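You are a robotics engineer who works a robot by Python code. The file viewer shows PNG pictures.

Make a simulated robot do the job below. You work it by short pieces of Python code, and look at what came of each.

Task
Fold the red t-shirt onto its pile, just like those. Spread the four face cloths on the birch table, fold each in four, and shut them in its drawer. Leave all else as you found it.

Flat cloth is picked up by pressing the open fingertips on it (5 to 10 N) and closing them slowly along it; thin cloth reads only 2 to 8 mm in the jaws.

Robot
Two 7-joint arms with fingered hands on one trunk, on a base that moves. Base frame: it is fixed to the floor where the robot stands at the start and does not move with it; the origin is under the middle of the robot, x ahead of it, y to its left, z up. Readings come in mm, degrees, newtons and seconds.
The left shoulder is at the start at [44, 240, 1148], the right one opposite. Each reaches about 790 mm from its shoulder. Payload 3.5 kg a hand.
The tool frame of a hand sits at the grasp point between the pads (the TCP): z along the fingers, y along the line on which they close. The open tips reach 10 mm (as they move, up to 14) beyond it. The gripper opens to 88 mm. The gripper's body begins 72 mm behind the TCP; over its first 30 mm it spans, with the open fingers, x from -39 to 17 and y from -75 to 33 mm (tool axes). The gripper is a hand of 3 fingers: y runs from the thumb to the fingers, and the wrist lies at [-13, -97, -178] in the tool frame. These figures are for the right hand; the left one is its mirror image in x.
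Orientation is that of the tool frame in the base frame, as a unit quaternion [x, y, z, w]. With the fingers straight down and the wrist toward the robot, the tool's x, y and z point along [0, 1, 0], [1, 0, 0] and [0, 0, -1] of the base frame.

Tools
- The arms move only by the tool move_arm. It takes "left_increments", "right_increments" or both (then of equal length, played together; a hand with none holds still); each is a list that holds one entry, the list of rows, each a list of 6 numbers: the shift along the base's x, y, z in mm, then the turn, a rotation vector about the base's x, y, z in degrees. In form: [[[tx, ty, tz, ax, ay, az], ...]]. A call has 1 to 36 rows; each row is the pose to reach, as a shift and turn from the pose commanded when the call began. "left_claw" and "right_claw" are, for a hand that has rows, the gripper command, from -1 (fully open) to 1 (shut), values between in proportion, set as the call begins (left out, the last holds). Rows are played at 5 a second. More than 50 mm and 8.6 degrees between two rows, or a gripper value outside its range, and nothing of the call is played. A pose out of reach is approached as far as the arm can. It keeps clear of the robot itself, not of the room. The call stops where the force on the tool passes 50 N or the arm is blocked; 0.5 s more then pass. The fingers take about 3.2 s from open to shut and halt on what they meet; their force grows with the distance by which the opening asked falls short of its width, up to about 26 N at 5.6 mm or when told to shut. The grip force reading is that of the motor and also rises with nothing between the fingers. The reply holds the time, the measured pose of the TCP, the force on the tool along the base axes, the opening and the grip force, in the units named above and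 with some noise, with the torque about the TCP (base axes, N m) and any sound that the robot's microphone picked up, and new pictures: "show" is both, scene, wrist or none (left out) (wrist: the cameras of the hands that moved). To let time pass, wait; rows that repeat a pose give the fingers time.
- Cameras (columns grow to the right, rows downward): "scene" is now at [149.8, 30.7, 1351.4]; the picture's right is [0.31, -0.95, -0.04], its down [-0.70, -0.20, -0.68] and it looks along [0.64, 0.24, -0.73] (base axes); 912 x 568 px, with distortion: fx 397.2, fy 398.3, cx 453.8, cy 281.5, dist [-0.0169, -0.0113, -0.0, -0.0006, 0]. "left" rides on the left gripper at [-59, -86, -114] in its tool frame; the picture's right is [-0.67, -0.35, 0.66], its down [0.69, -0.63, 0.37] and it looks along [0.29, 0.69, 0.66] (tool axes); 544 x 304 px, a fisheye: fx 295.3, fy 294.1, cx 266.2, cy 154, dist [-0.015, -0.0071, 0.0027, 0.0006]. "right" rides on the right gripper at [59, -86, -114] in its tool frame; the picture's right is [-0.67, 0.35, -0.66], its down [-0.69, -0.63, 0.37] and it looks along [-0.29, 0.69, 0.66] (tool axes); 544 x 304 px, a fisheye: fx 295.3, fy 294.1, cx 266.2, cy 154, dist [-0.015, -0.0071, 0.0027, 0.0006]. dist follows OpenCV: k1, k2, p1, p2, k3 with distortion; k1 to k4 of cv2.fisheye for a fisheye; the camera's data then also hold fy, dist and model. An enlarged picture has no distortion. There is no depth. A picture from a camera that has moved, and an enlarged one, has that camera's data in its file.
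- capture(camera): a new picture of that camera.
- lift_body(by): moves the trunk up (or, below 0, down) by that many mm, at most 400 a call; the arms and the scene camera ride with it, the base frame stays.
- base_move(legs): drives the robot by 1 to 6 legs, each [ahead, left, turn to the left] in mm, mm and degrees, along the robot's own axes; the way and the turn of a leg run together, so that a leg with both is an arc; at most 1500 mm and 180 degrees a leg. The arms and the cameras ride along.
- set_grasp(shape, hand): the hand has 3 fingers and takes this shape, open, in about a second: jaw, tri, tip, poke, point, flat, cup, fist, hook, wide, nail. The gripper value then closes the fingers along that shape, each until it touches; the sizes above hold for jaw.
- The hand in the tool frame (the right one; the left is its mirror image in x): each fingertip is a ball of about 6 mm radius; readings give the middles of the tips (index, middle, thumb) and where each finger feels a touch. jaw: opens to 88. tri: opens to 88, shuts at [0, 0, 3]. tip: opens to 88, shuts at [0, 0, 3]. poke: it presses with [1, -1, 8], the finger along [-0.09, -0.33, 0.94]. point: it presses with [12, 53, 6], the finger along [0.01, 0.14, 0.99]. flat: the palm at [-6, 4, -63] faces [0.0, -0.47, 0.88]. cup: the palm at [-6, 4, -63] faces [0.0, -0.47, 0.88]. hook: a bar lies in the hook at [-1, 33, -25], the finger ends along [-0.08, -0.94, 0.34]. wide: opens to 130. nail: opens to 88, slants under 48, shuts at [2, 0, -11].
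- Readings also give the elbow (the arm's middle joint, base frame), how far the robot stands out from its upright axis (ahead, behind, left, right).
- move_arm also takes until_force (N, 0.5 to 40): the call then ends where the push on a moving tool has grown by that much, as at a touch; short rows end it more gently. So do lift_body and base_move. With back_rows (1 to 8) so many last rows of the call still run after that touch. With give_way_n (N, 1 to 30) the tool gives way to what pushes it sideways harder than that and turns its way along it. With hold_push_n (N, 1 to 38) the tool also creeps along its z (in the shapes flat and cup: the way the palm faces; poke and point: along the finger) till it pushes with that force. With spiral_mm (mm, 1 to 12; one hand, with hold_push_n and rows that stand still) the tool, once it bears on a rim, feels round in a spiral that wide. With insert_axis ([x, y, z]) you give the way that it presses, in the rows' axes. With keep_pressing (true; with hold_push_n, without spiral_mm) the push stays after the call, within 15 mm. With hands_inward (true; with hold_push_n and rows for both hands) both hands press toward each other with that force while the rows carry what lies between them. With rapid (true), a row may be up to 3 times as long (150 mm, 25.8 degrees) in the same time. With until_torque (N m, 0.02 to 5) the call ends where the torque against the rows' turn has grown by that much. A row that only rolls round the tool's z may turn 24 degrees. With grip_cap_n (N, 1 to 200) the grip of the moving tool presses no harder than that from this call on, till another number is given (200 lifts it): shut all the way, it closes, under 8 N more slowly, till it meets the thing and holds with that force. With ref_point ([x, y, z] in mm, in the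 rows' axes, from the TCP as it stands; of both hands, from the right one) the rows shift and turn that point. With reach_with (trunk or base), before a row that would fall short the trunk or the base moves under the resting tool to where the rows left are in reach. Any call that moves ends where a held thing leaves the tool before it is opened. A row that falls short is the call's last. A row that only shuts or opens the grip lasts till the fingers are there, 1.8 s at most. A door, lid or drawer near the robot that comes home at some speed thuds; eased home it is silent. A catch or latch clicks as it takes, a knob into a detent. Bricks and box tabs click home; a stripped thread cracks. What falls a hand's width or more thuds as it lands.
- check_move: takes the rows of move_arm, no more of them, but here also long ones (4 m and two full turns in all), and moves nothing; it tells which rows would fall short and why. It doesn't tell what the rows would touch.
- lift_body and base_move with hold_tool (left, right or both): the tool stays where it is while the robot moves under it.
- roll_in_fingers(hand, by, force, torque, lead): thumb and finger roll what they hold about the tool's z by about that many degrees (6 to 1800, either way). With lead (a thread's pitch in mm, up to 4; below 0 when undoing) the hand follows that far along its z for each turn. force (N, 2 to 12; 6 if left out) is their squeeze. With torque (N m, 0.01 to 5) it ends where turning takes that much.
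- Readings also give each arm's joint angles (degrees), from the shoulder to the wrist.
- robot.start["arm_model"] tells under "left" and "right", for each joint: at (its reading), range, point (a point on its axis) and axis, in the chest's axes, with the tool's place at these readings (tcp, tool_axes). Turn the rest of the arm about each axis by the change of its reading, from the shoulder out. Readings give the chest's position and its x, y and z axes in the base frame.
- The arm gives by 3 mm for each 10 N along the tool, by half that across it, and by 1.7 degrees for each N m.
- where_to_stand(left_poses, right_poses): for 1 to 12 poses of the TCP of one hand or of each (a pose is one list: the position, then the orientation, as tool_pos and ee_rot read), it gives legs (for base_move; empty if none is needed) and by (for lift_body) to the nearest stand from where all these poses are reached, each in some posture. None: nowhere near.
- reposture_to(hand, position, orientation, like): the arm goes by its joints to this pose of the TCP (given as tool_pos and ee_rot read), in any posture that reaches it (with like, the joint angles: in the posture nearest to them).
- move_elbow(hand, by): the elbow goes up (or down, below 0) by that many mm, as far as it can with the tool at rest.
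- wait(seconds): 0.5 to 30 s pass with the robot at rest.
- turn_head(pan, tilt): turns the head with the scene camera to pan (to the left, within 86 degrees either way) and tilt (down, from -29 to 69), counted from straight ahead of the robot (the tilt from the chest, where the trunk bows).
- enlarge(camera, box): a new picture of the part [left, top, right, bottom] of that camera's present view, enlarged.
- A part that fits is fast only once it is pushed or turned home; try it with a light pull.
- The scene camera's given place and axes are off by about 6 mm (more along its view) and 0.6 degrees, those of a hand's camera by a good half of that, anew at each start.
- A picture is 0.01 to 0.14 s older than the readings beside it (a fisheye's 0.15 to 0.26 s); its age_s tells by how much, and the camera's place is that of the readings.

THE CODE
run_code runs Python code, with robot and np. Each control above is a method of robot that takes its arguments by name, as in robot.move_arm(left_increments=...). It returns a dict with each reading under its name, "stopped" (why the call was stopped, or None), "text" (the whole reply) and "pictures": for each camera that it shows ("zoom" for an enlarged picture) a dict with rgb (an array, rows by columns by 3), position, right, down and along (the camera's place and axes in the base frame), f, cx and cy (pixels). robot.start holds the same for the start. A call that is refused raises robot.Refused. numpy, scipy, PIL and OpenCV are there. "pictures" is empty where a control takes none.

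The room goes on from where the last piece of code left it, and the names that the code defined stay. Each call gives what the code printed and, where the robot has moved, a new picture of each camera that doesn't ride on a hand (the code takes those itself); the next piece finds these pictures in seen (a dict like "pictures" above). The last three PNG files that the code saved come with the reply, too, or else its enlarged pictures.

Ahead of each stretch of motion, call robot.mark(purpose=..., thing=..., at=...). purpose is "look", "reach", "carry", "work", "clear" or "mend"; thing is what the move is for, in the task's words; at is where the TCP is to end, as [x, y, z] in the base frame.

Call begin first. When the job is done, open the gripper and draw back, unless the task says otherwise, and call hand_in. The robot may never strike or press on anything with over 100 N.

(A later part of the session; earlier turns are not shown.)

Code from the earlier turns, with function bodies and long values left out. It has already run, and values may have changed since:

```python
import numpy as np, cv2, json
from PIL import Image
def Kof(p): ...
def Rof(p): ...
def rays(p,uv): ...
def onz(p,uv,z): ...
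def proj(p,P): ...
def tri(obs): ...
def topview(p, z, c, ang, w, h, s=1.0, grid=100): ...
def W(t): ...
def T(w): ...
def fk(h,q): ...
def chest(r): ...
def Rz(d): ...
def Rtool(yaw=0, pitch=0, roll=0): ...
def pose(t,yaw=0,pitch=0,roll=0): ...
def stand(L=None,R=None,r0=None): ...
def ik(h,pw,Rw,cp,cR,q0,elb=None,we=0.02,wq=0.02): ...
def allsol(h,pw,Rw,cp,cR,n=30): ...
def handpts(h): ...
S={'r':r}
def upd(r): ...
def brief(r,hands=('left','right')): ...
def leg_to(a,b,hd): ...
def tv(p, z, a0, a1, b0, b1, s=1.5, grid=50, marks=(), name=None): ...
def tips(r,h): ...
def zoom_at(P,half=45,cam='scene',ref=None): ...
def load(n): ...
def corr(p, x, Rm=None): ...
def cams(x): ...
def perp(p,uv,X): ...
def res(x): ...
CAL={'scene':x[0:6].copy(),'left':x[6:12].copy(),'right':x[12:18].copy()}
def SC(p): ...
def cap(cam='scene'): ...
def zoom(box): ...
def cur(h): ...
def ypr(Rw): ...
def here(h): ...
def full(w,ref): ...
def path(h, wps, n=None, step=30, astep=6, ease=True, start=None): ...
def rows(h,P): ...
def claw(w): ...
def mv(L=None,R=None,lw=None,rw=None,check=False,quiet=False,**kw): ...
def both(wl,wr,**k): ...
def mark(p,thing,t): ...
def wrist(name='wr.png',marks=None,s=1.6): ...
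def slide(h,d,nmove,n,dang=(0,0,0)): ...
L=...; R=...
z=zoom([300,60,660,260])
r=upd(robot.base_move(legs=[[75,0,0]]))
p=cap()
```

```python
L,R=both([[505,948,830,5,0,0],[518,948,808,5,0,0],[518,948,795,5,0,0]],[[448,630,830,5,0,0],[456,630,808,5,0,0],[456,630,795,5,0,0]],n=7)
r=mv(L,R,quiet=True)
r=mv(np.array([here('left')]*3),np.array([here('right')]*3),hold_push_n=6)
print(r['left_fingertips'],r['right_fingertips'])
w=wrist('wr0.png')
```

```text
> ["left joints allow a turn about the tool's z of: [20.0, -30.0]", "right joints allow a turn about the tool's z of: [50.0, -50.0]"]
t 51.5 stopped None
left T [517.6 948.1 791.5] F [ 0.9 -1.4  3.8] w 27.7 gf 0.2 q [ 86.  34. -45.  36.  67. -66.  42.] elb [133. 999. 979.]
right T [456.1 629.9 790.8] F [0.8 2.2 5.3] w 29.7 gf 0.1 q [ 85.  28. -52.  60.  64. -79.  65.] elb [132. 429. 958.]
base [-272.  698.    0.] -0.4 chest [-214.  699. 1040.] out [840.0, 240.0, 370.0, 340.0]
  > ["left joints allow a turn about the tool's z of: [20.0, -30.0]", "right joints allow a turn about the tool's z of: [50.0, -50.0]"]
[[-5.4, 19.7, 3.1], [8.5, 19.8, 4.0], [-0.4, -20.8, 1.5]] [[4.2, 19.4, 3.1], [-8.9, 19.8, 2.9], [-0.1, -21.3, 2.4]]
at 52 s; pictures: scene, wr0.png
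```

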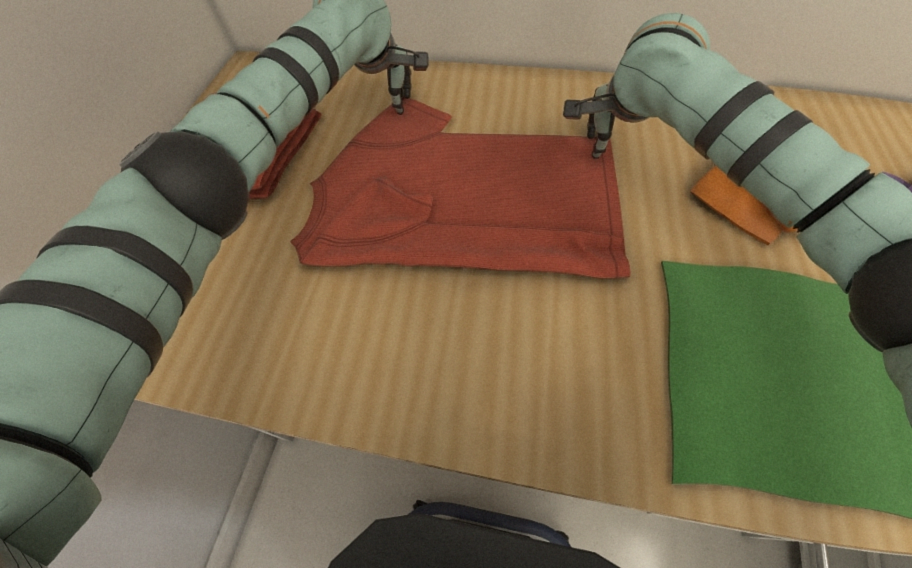

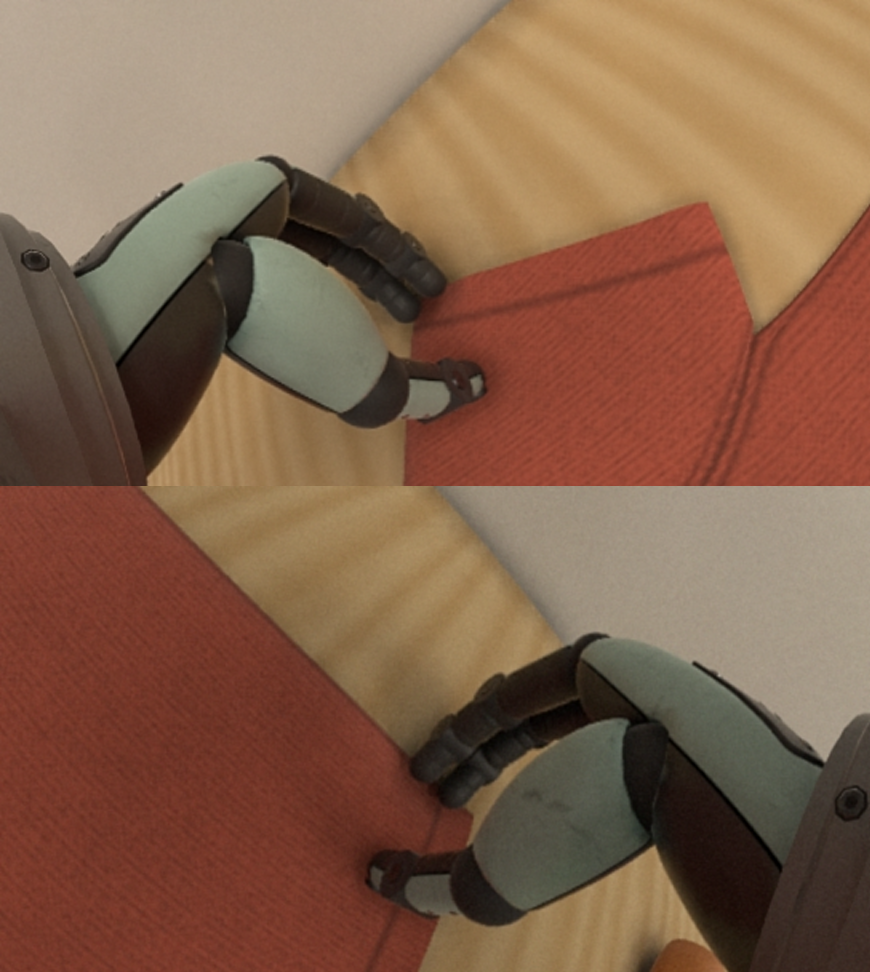

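```python
mark('work','the red t-shirt (fold the far side in)',[245,922,803])
L=slide('left',[-11,-1,0],5,8); L[:,4]+=np.minimum(np.arange(1,9)/2,1)*2.5; R=slide('right',[-12,-1,0],5,8)
r=mv(L,R,lw=0,rw=0,hold_push_n=6)
w=wrist('wr0.png')
L,R=both([[498,946,815,5,3,0],[460,943,860,5,6,0],[400,938,893,5,10,0],[330,931,885,5,14,0]],[[441,629,803,5,0,0],[430,628,822,5,5,0],[408,626,835,5,10,0],[388,624,828,5,14,0]],n=12)
r=mv(L,R)
z=zoom([270,100,660,310]); Image.fromarray(z['rgb']).save('z.png')
w=wrist()
```

```text
t 53.6 stopped None
left T [506.5 946.  792. ] F [ 0.4 -0.5  6.5] w 0.0 gf 25.8 q [ 82.  39. -45.  48.  65. -68.  49.] elb [ 121. 1028.  966.]
right T [443.9 628.9 791.5] F [1.6 1.  6.2] w 0.0 gf 26.0 q [ 83.  29. -51.  65.  64. -81.  68.] elb [129. 419. 953.]
base [-272.  698.    0.] -0.4 chest [-215.  699. 1040.] out [810.0, 240.0, 400.0, 360.0]
  > ["left joints allow a turn about the tool's z of: [30.0, -40.0]", "right joints allow a turn about the tool's z of: [60.0, -60.0]"]
t 57.2 stopped None
left T [331.2 931.6 881.1] F [0.5 0.7 0. ] w 0.0 gf 25.9 q [ 65.  67. -39. 119.  66. -96.  95.] elb [  30. 1165.  979.]
right T [388.1 623.8 824.4] F [-0.5  0.  -1.1] w 0.0 gf 26.6 q [ 74.  39. -51.  97.  51. -90.  87.] elb [104. 356. 931.]
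base [-272.  698.    0.] -0.4 chest [-214.  699. 1039.] out [690.0, 240.0, 540.0, 410.0]
  > ["left joints allow a turn about the tool's z of: [300.0, -50.0]", "right joints allow a turn about the tool's z of: [100.0, -130.0]"]
at 57 s; pictures: scene, wr0.png, z.png, wr.png
```

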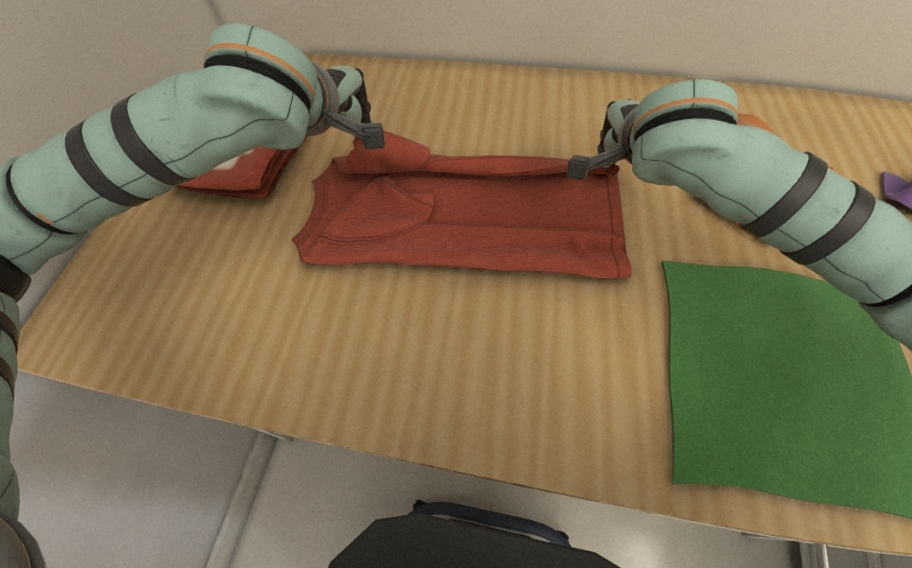

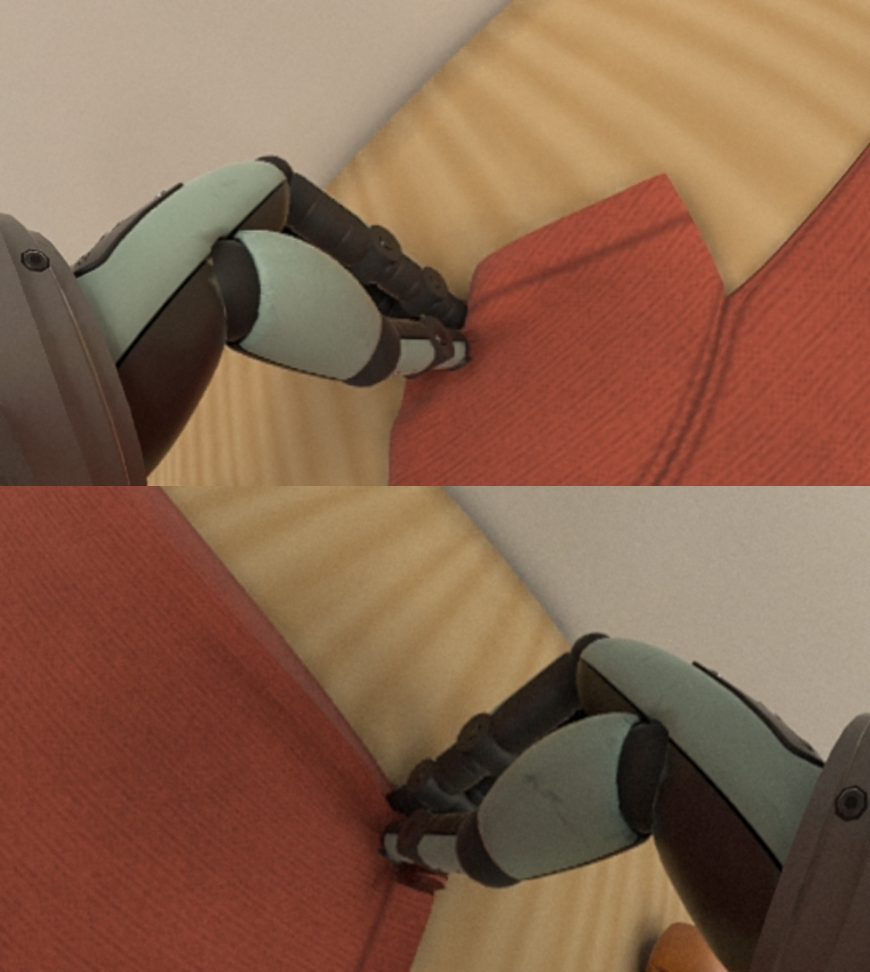

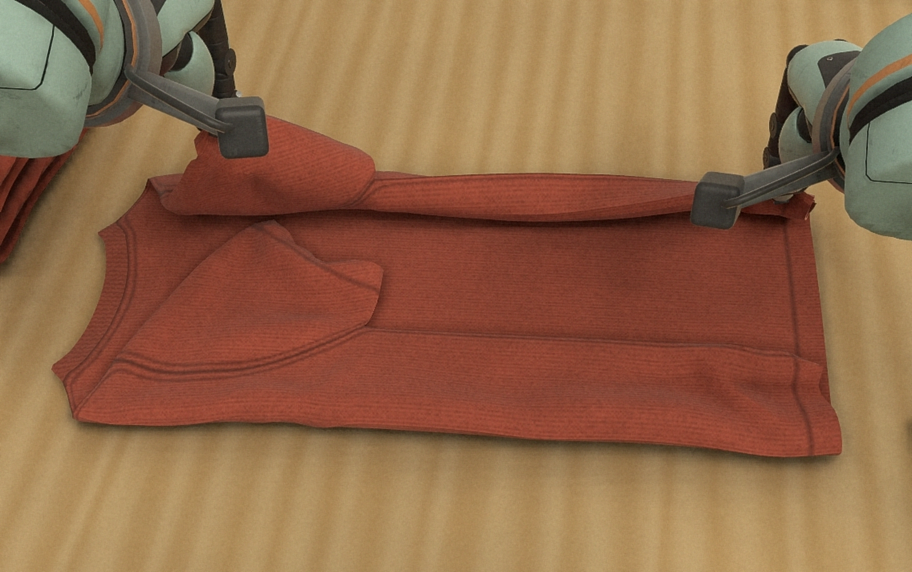

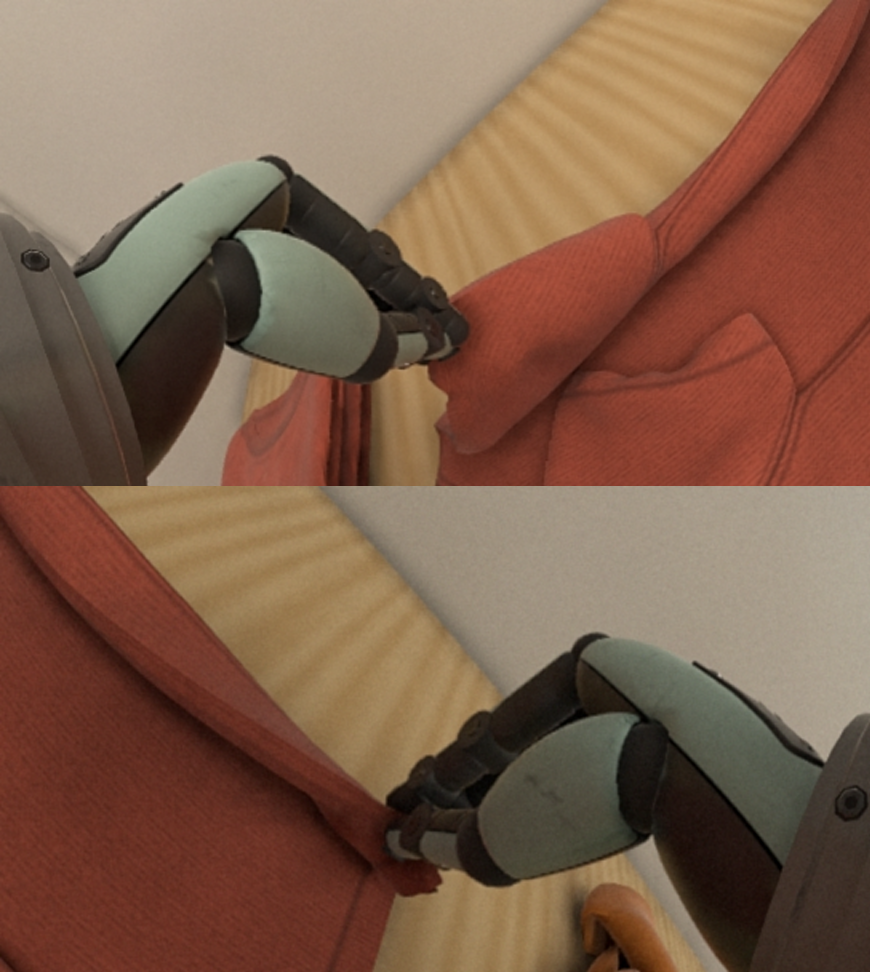

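```python
L,R=both([[285,926,858,5,15,0],[250,922,810,5,15,0]],[[382,623,815,5,15,0],[379,623,801,5,15,0]],n=6)
mv(L,R,check=True)
r=mv(L,R)
z=zoom([270,100,660,310]); Image.fromarray(z['rgb']).save('z.png')
tv(z,790,150,500,540,1100,1.6,name='t0.png');
w=wrist()
```

```text
every row is in reach
t 58.9 stopped None
left T [249.7 922.3 809.3] F [ 0.7 -0.4  0.8] w 0.0 gf 26.4 q [ 50.  69. -43. 135.  51. -99. 108.] elb [ -12. 1184.  944.]
right T [378.5 622.9 801.3] F [ 0.1  0.9 -0.6] w 0.0 gf 26.7 q [ 72.  40. -53.  99.  46. -87.  90.] elb [ 95. 350. 919.]
base [-272.  698.    0.] -0.4 chest [-214.  699. 1040.] out [680.0, 240.0, 550.0, 420.0]
  > ["left joints allow a turn about the tool's z of: [310.0, -40.0]", "right joints allow a turn about the tool's z of: [100.0, -140.0]"]
at 59 s; pictures: scene, z.png, t0.png, wr.png
```

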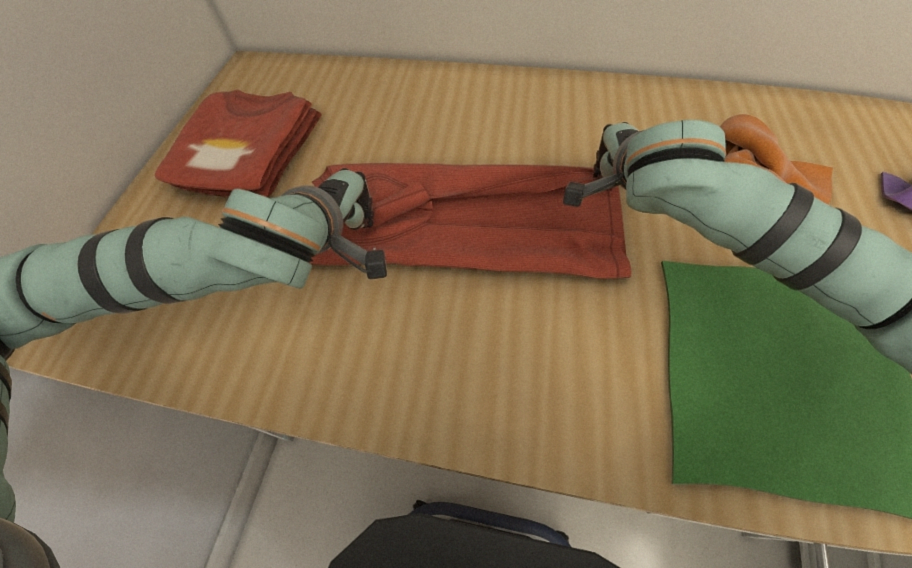

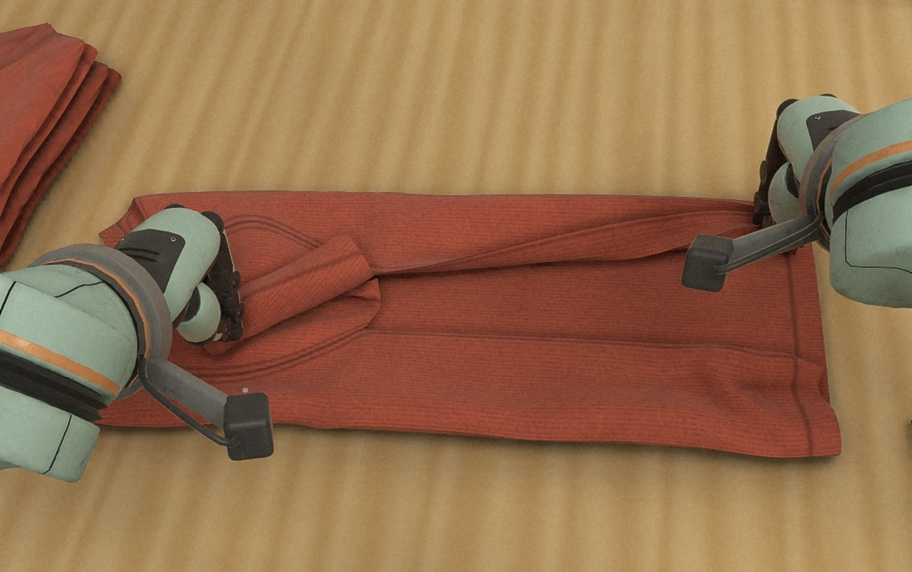

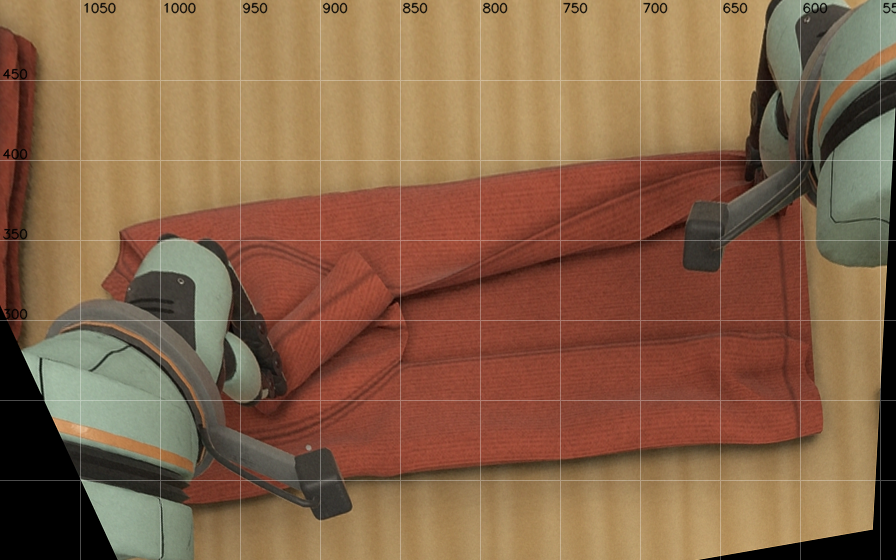

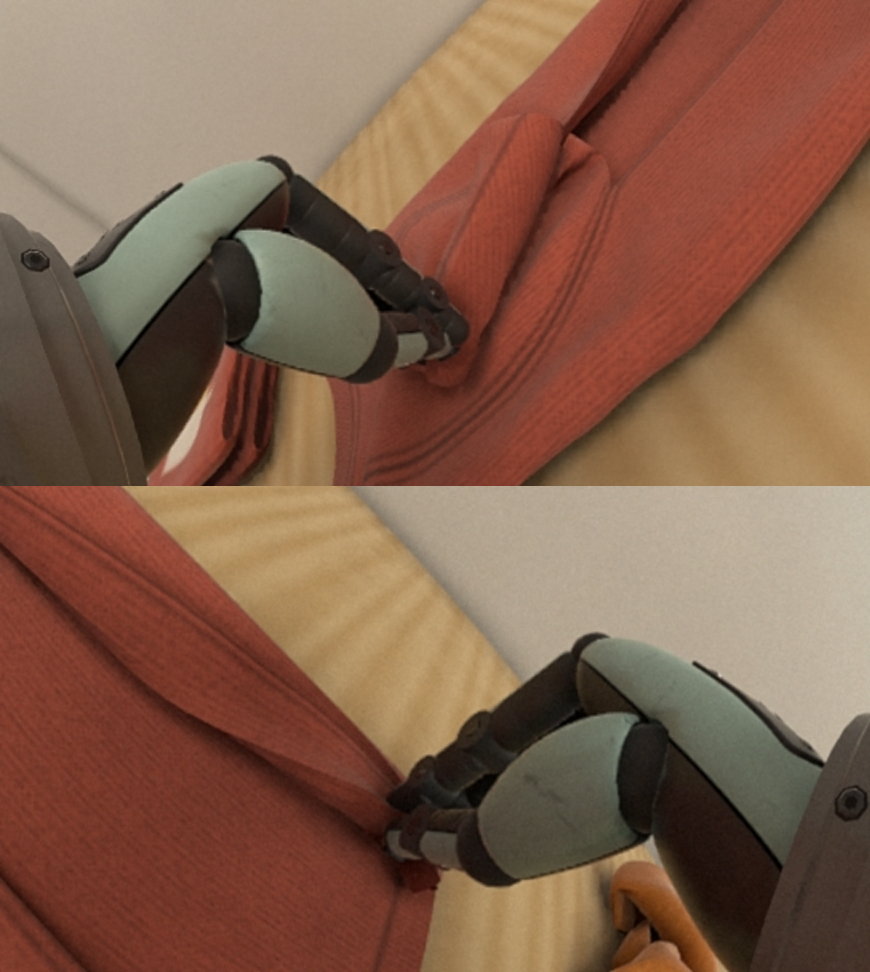

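```python
mark('clear','the red t-shirt (let go of the far side)',[235,922,850])
L=np.vstack([slide('left',[-13,-1,0],4,4),path('left',[[226,920,818],[218,920,850]],n=5,start=here('left')+[-13,-1,0,0,0,0])])
R=np.vstack([slide('right',[-13,-1,2],4,4),path('right',[[352,621,812],[340,620,850]],n=5,start=here('right')+[-13,-1,2,0,0,0])])
mv(L,R,check=True)
r=mv(L,R,lw=24,rw=24)
z=zoom([270,100,660,310]); Image.fromarray(z['rgb']).save('z.png')
w=wrist()
```

```text
every row is in reach
t 61.4 stopped None
left T [218.5 919.9 850.4] F [0.2 0.1 0.4] w 26.5 gf 0.0 q [  53.   73.  -39.  144.   63. -108.  115.] elb [ -12. 1192.  970.]
right T [340.  620.  850.4] F [ 0.3 -0.2 -1.9] w 25.6 gf 0.0 q [  72.   43.  -48.  111.   56. -101.   96.] elb [ 95. 336. 930.]
base [-272.  698.    0.] -0.4 chest [-214.  699. 1039.] out [660.0, 240.0, 560.0, 430.0]
  > ["left joints allow a turn about the tool's z of: [320.0, -20.0]", "right joints allow a turn about the tool's z of: [50.0, -300.0]"]
at 62 s; pictures: scene, z.png, wr.png
```

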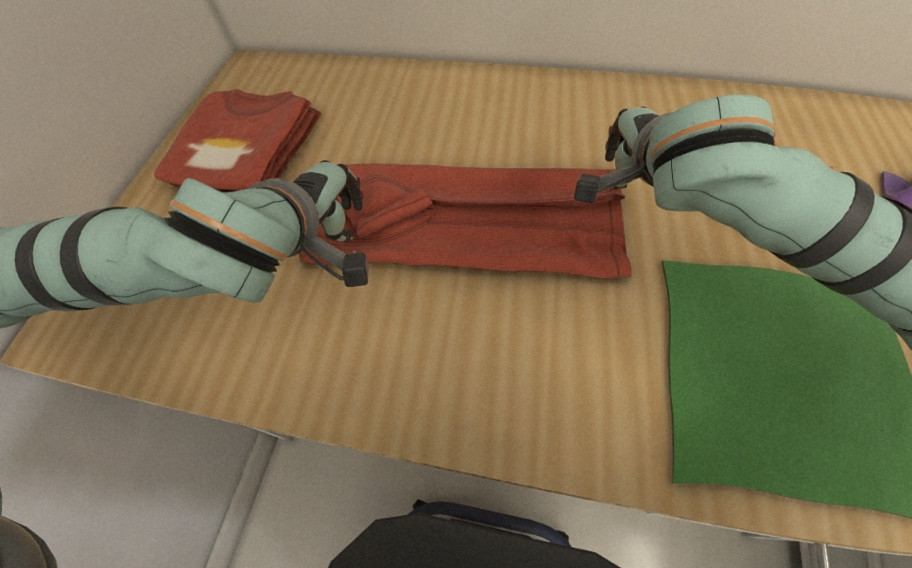

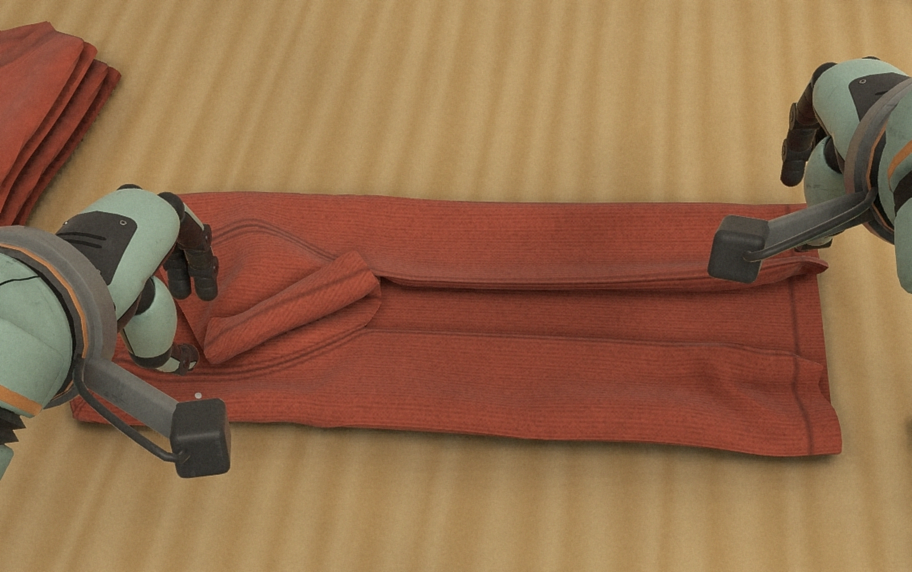

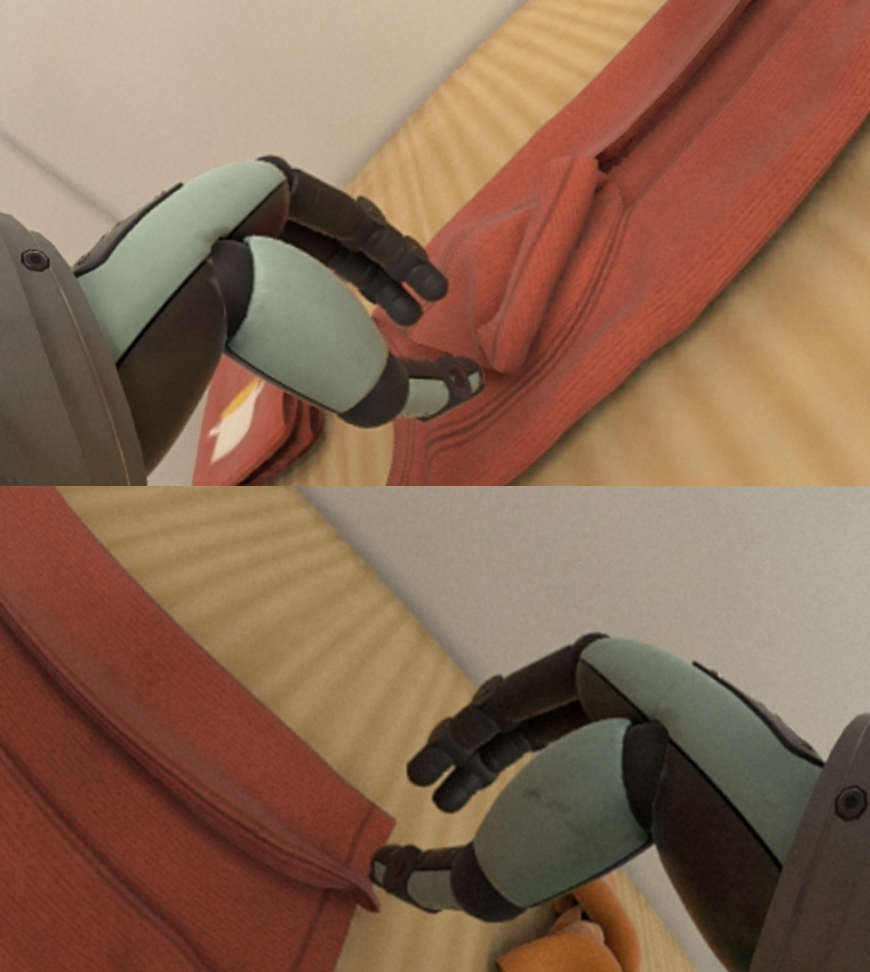

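```python
def wz(h,box):
    p0=robot.capture(camera=h)['pictures'][h]
    return corr(robot.enlarge(camera=h,box=[int(v) for v in box])['pictures']['zoom'],CAL[h],Rof(p0))
za=wz('left',[270,80,420,250]); zs=zoom([335,175,465,255])
Image.fromarray(za['rgb']).save('a.png'); Image.fromarray(zs['rgb']).save('b.png')
zr=wz('right',[60,130,290,304]); Image.fromarray(zr['rgb']).save('c.png')
```

```text
at 62 s; pictures: a.png, b.png, c.png
```

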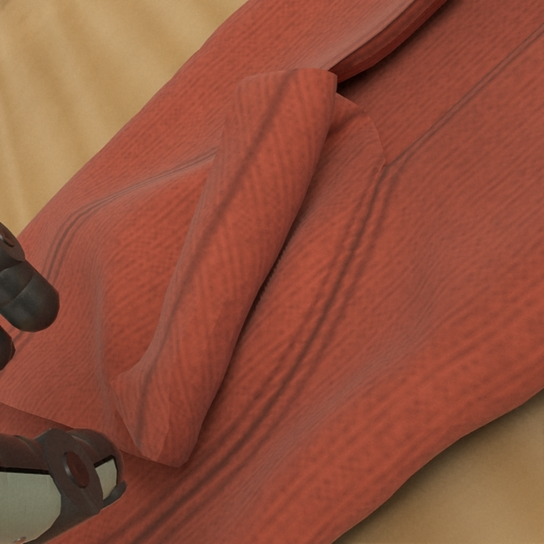

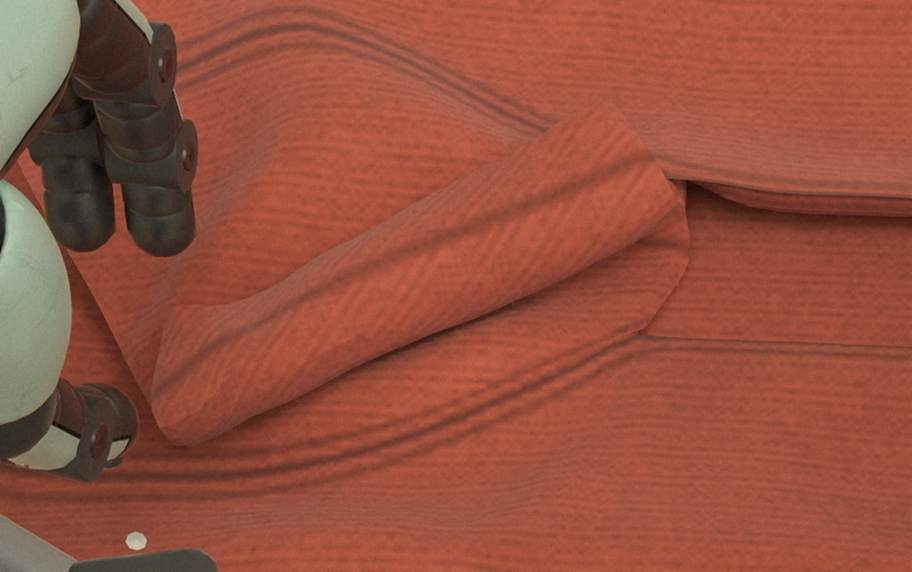

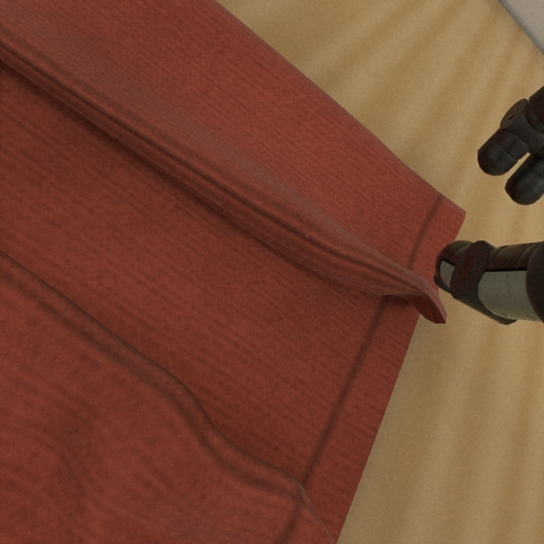

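```python
for k,(u1,u2) in {'edge R':((240,80),(607,102)),'edge L':((112,378),(168,305)),'crease L':((178,466),(185,445)),'crease R':((336,75),(675,192)),'armpit near':((388,166),(640,332))}.items():
    X,e=tri([(za,u1),(zs,u2)]); print(k,T(X).round(),np.round(e,1))
X,e=tri([(zr,(445,322)),(z,(828,268))]); print('hem corner',T(X).round(),e)
X,e=tri([(zr,(465,212)),(z,(812,207))]); print('fold corner',T(X).round(),e)
```

```text
edge R [309. 862. 815.] [0.5 0.5]
edge L [246. 928. 817.] [1.6 1.6]
crease L [224. 922. 806.] [0.4 0.4]
crease R [294. 845. 807.] [0.9 0.9]
armpit near [274. 850. 789.] [0.1 0.1]
hem corner [330. 599. 818.] [np.float64(0.4287897219626449), np.float64(0.4287897219627762)]
fold corner [377. 607. 816.] [np.float64(0.6685448635519271), np.float64(0.6685448635517715)]
at 62 s; pictures: none, as the robot has not moved
```

```python
mark('work','the red t-shirt (brush the turned edges flat)',[232,858,830])
L,R=both([[280,922,842,5,5,0],[306,918,822,10,0,0],[298,910,811,10,0,0],[265,884,811,10,0,0],[238,863,812,10,0,0],[228,858,845,10,0,0]],[[365,632,835,5,5,0],[378,636,815,5,0,0],[372,636,803,5,0,0],[345,634,802,5,0,0],[318,632,803,5,0,0],[310,632,845,5,0,0]],n=16)
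mv(L,R,check=True)
r=mv(L,R,lw=14,rw=14)
z=zoom([270,100,660,310]); Image.fromarray(z['rgb']).save('z.png')
w=wrist()
```

```text
every row is in reach
t 65.1 stopped None
left T [228.1 858.2 845.4] F [-0.2 -0.  -0.4] w 12.8 gf 0.0 q [  72.   60.  -50.  131.   89. -125.  130.] elb [  65. 1131.  976.]
right T [310.6 632.  845.2] F [ 0.7  0.4 -0.5] w 14.9 gf 0.0 q [  78.   41.  -49.  107.   77. -112.  100.] elb [110. 353. 949.]
base [-272.  698.    0.] -0.4 chest [-214.  699. 1040.] out [630.0, 240.0, 500.0, 410.0]
  > ["left joints allow a turn about the tool's z of: [160.0, -20.0]", "right joints allow a turn about the tool's z of: [50.0, -150.0]"]
at 65 s; pictures: scene, z.png, wr.png
```

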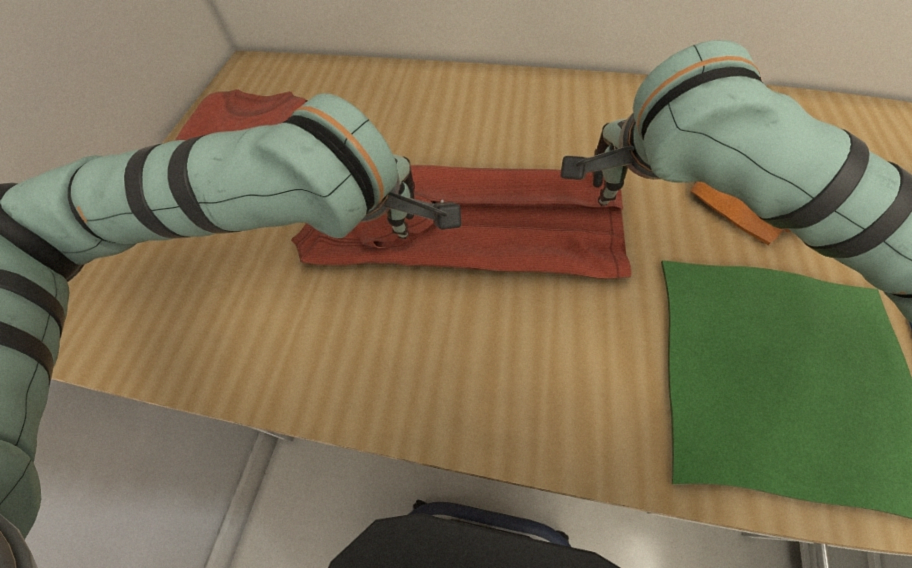

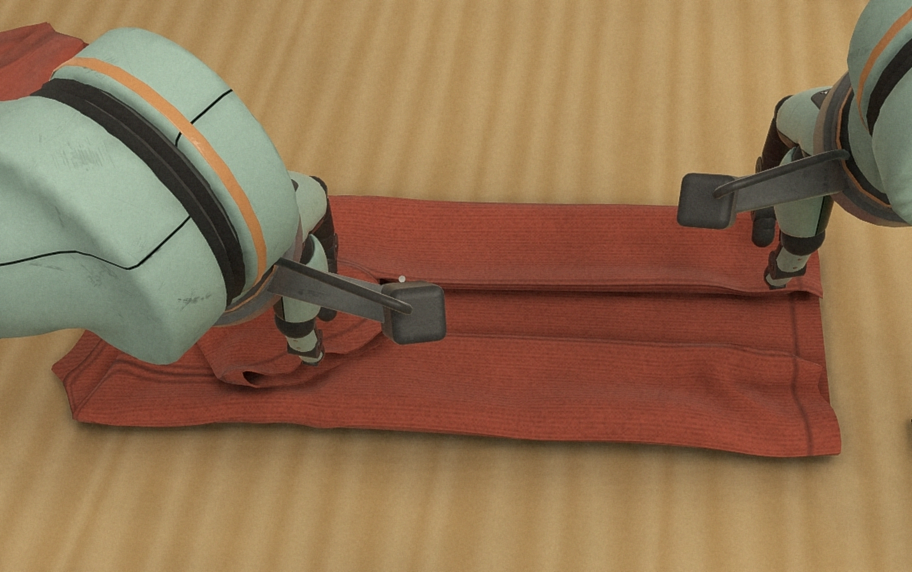

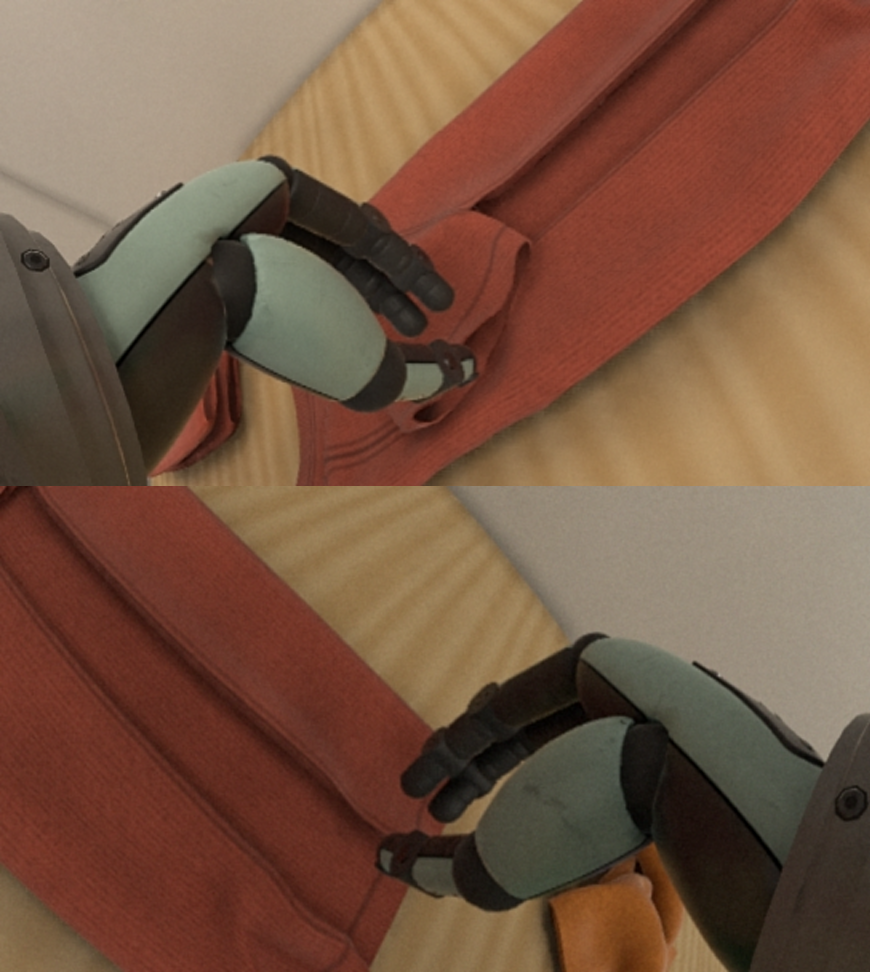

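```python
tv(z,790,150,450,540,1100,1.7,name='t0.png');
zr=wz('right',[60,100,330,304]); tv(zr,790,200,450,540,750,3,name='t1.png');
```

```text
at 65 s; pictures: t0.png, t1.png
```

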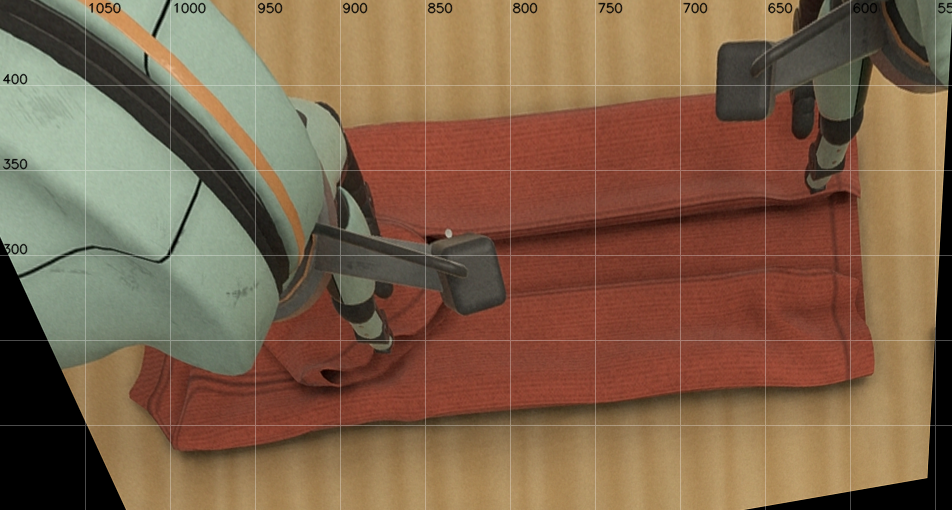

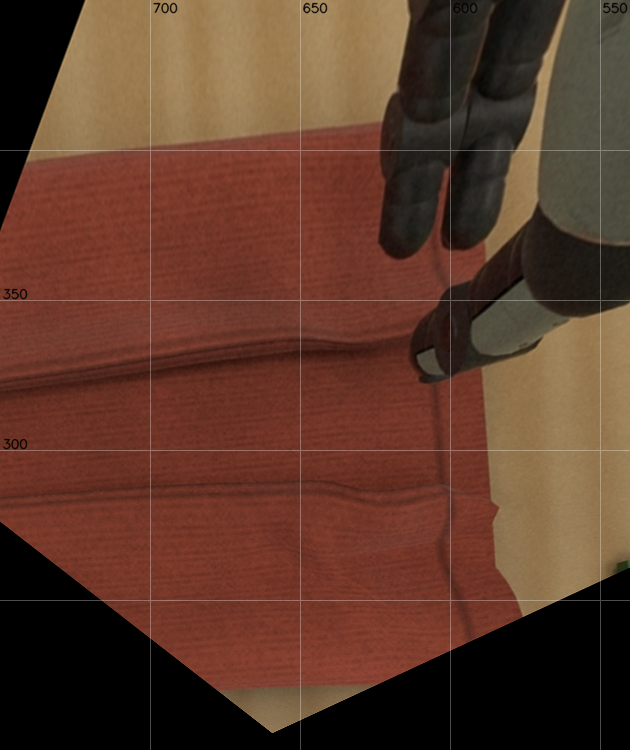

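```python
mv(np.array([[300,760,870,-30,0,0],[374,622,830,-65,0,0],[374,622,791,-65,0,0],[352,805,945,-65,0,0],[335,980,818,-65,0,0]]),np.array([[250,614,860,60,0,0],[248,614,830,75,0,0],[248,614,791,75,0,0],[235,795,945,75,0,0],[219,967,818,72,0,0]]),check=True)
```

```text
every row is in reach
at 65 s; pictures: scene
```

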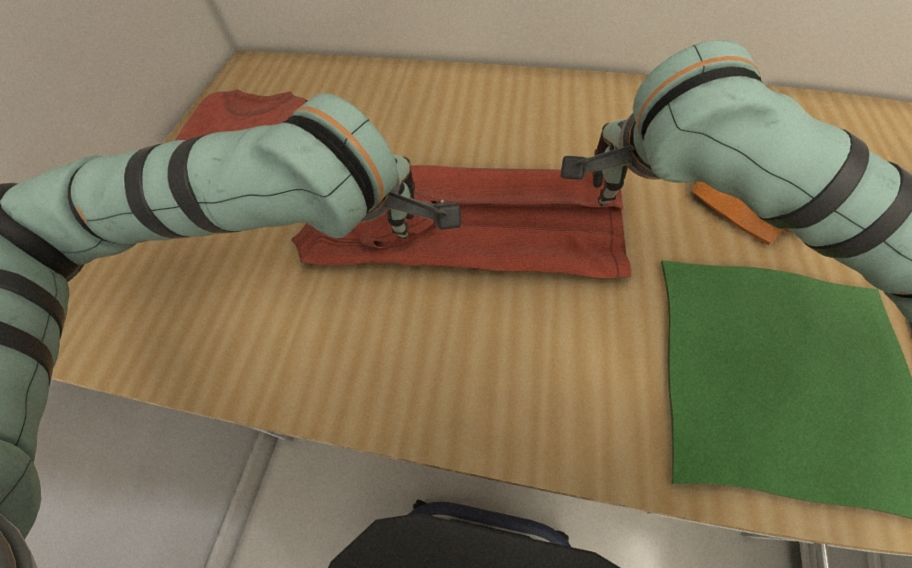

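```python
mark('reach','the red t-shirt (hem corners)',[374,622,792])
L,R=both([[290,790,860,-25,0,0],[360,660,845,-60,0,0],[374,622,818,-65,0,0]],[[258,614,850,55,0,0],[248,614,835,75,0,0],[248,614,818,75,0,0]],n=17)
r=mv(L,R,lw=34,rw=34)
print(r['left_fingertips'],r['right_fingertips'])
def foot(h,z=786): 
    t=T(tips(S['r'],h)); t[:,2]=z; return t
w=wrist(marks=np.vstack([foot('left'),foot('right')]))
```

```text
t 69.6 stopped None
left T [373.8 621.4 817.8] F [ 0.1  0.3 -0.5] w 32.0 gf 0.1 q [ 86.  16. -41.  57.  88. -80.   5.] elb [131. 906. 951.]
right T [248.2 614.5 817.5] F [-0.  -0.1 -1.3] w 33.1 gf 0.0 q [ 64.  48. -37. 106. 105. -87.   9.] elb [ 65. 299. 916.]
base [-272.  698.    0.] -0.4 chest [-214.  698. 1040.] out [680.0, 240.0, 300.0, 470.0]
  > ["left joints allow a turn about the tool's z of: [20.0, -80.0]", "right joints allow a turn about the tool's z of: [110.0, -90.0]"]
[[-4.8, 23.9, 3.1], [9.5, 23.5, 3.1], [0.0, -23.3, 3.0]] [[4.6, 23.4, 3.0], [-9.5, 23.5, 3.7], [0.1, -23.8, 2.2]]
at 70 s; pictures: scene, wr.png
```

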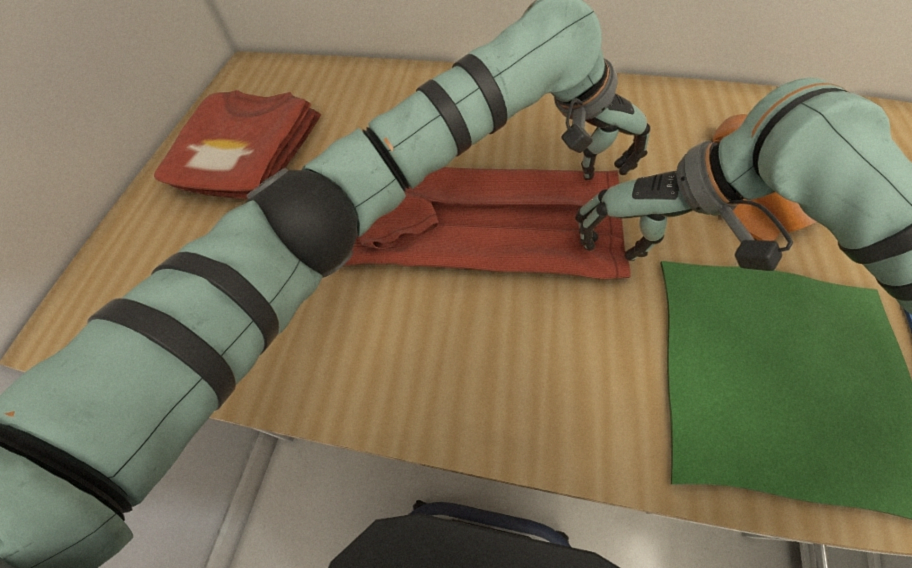

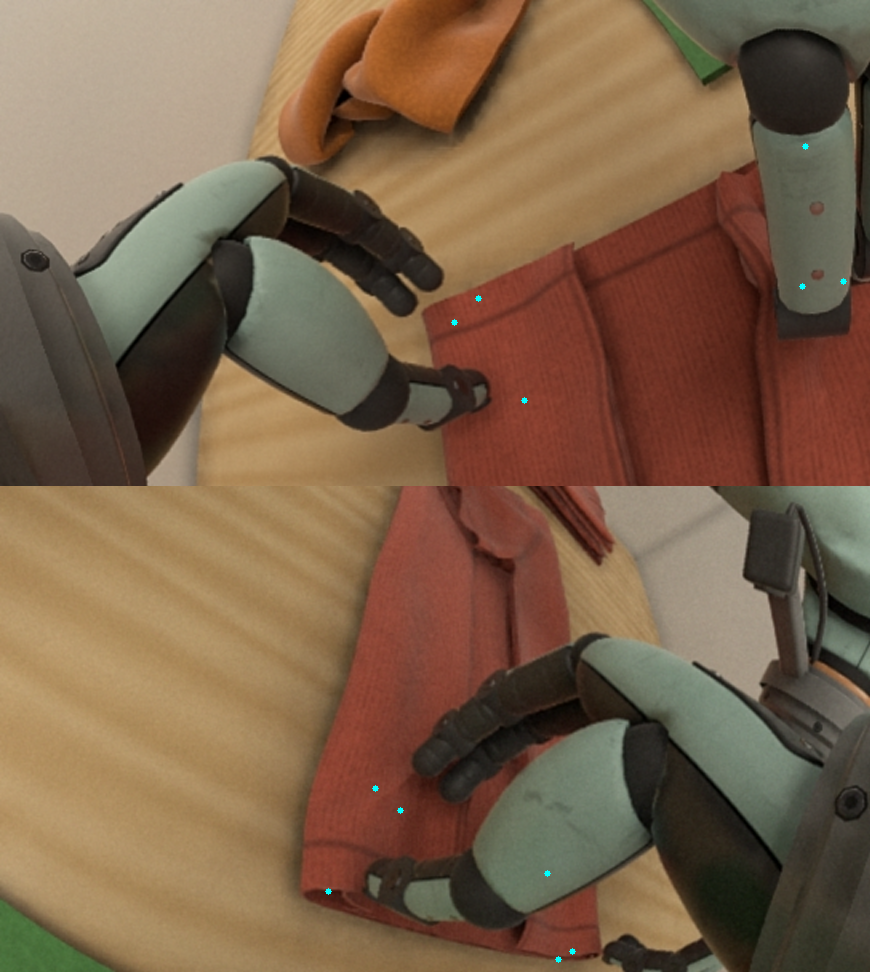

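```python
L,R=both([[374,621,797,-65,0,0]],[[248,615,797,75,0,0]],n=3)
r=mv(L,R,quiet=True)
r=mv(np.array([here('left')]*3),np.array([here('right')]*3),hold_push_n=6)
mark('work','the red t-shirt (fold the hem up to the collar)',[335,978,820])
def ydir(h):
    y=np.radians(here(h)[3]); return np.array([np.cos(y),np.sin(y),0])
L=slide('left',-13*ydir('left'),6,9); R=slide('right',16*ydir('right'),6,9)
r=mv(L,R,lw=0,rw=0,hold_push_n=6)
print(r['left_fingertips'],r['right_fingertips'])
w=wrist('wr0.png')
L,R=both([[368,640,815,-65,0,0],[365,665,860,-65,0,0]],[[251,637,815,75,0,0],[248,660,860,75,0,0]],n=6)
r=mv(L,R)
z=zoom([400,80,760,310]); Image.fromarray(z['rgb']).save('z.png')
w=wrist()
```

```text
> ["left joints allow a turn about the tool's z of: [20.0, -70.0]", "right joints allow a turn about the tool's z of: [100.0, -90.0]"]
t 71.6 stopped None
left T [374.2 620.7 793.2] F [0.1 0.5 5.5] w 32.6 gf 0.1 q [ 84.  14. -41.  55.  86. -77.   1.] elb [126. 904. 939.]
right T [247.2 615.1 794.4] F [-0.2  0.5  3.3] w 33.5 gf 0.1 q [ 61.  47. -37. 106. 101. -85.   7.] elb [ 58. 301. 902.]
base [-272.  698.    0.] -0.4 chest [-215.  698. 1040.] out [680.0, 240.0, 300.0, 470.0]
  > ["left joints allow a turn about the tool's z of: [20.0, -70.0]", "right joints allow a turn about the tool's z of: [110.0, -90.0]"]
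t 73.9 stopped None
left T [368.3 633.  793.3] F [-0.3  1.3  5.2] w 0.0 gf 25.8 q [ 82.  17. -41.  60.  87. -78.   3.] elb [125. 919. 932.]
right T [251.6 631.2 793.5] F [-0.6  0.3  4.7] w 0.0 gf 25.8 q [ 63.  44. -39. 104. 100. -85.   8.] elb [ 67. 314. 901.]
base [-272.  698.    0.] -0.4 chest [-215.  698. 1040.] out [670.0, 240.0, 300.0, 460.0]
  > ["left joints allow a turn about the tool's z of: [30.0, -50.0]", "right joints allow a turn about the tool's z of: [110.0, -90.0]"]
[[-5.4, 2.5, 4.3], [6.1, 4.3, 3.7], [0.4, -9.4, 3.2]] [[5.7, -2.0, 1.7], [-10.8, 0.7, 2.6], [-1.6, -12.8, 3.3]]
t 76.0 stopped None
left T [365.3 665.6 856.7] F [ 0.7  1.1 -0.2] w 0.0 gf 25.7 q [ 84.  24. -39.  69.  94. -88.  11.] elb [133. 952. 956.]
right T [249.1 659.5 858.1] F [-1.   0.9 -0.8] w 0.0 gf 25.9 q [ 73.  44. -40. 105. 106. -89.  17.] elb [ 95. 329. 942.]
base [-272.  698.    0.] -0.4 chest [-213.  698. 1040.] out [670.0, 240.0, 330.0, 440.0]
  > ["left joints allow a turn about the tool's z of: [40.0, -50.0]", "right joints allow a turn about the tool's z of: [140.0, -80.0]"]
at 76 s; pictures: scene, wr0.png, z.png, wr.png
```

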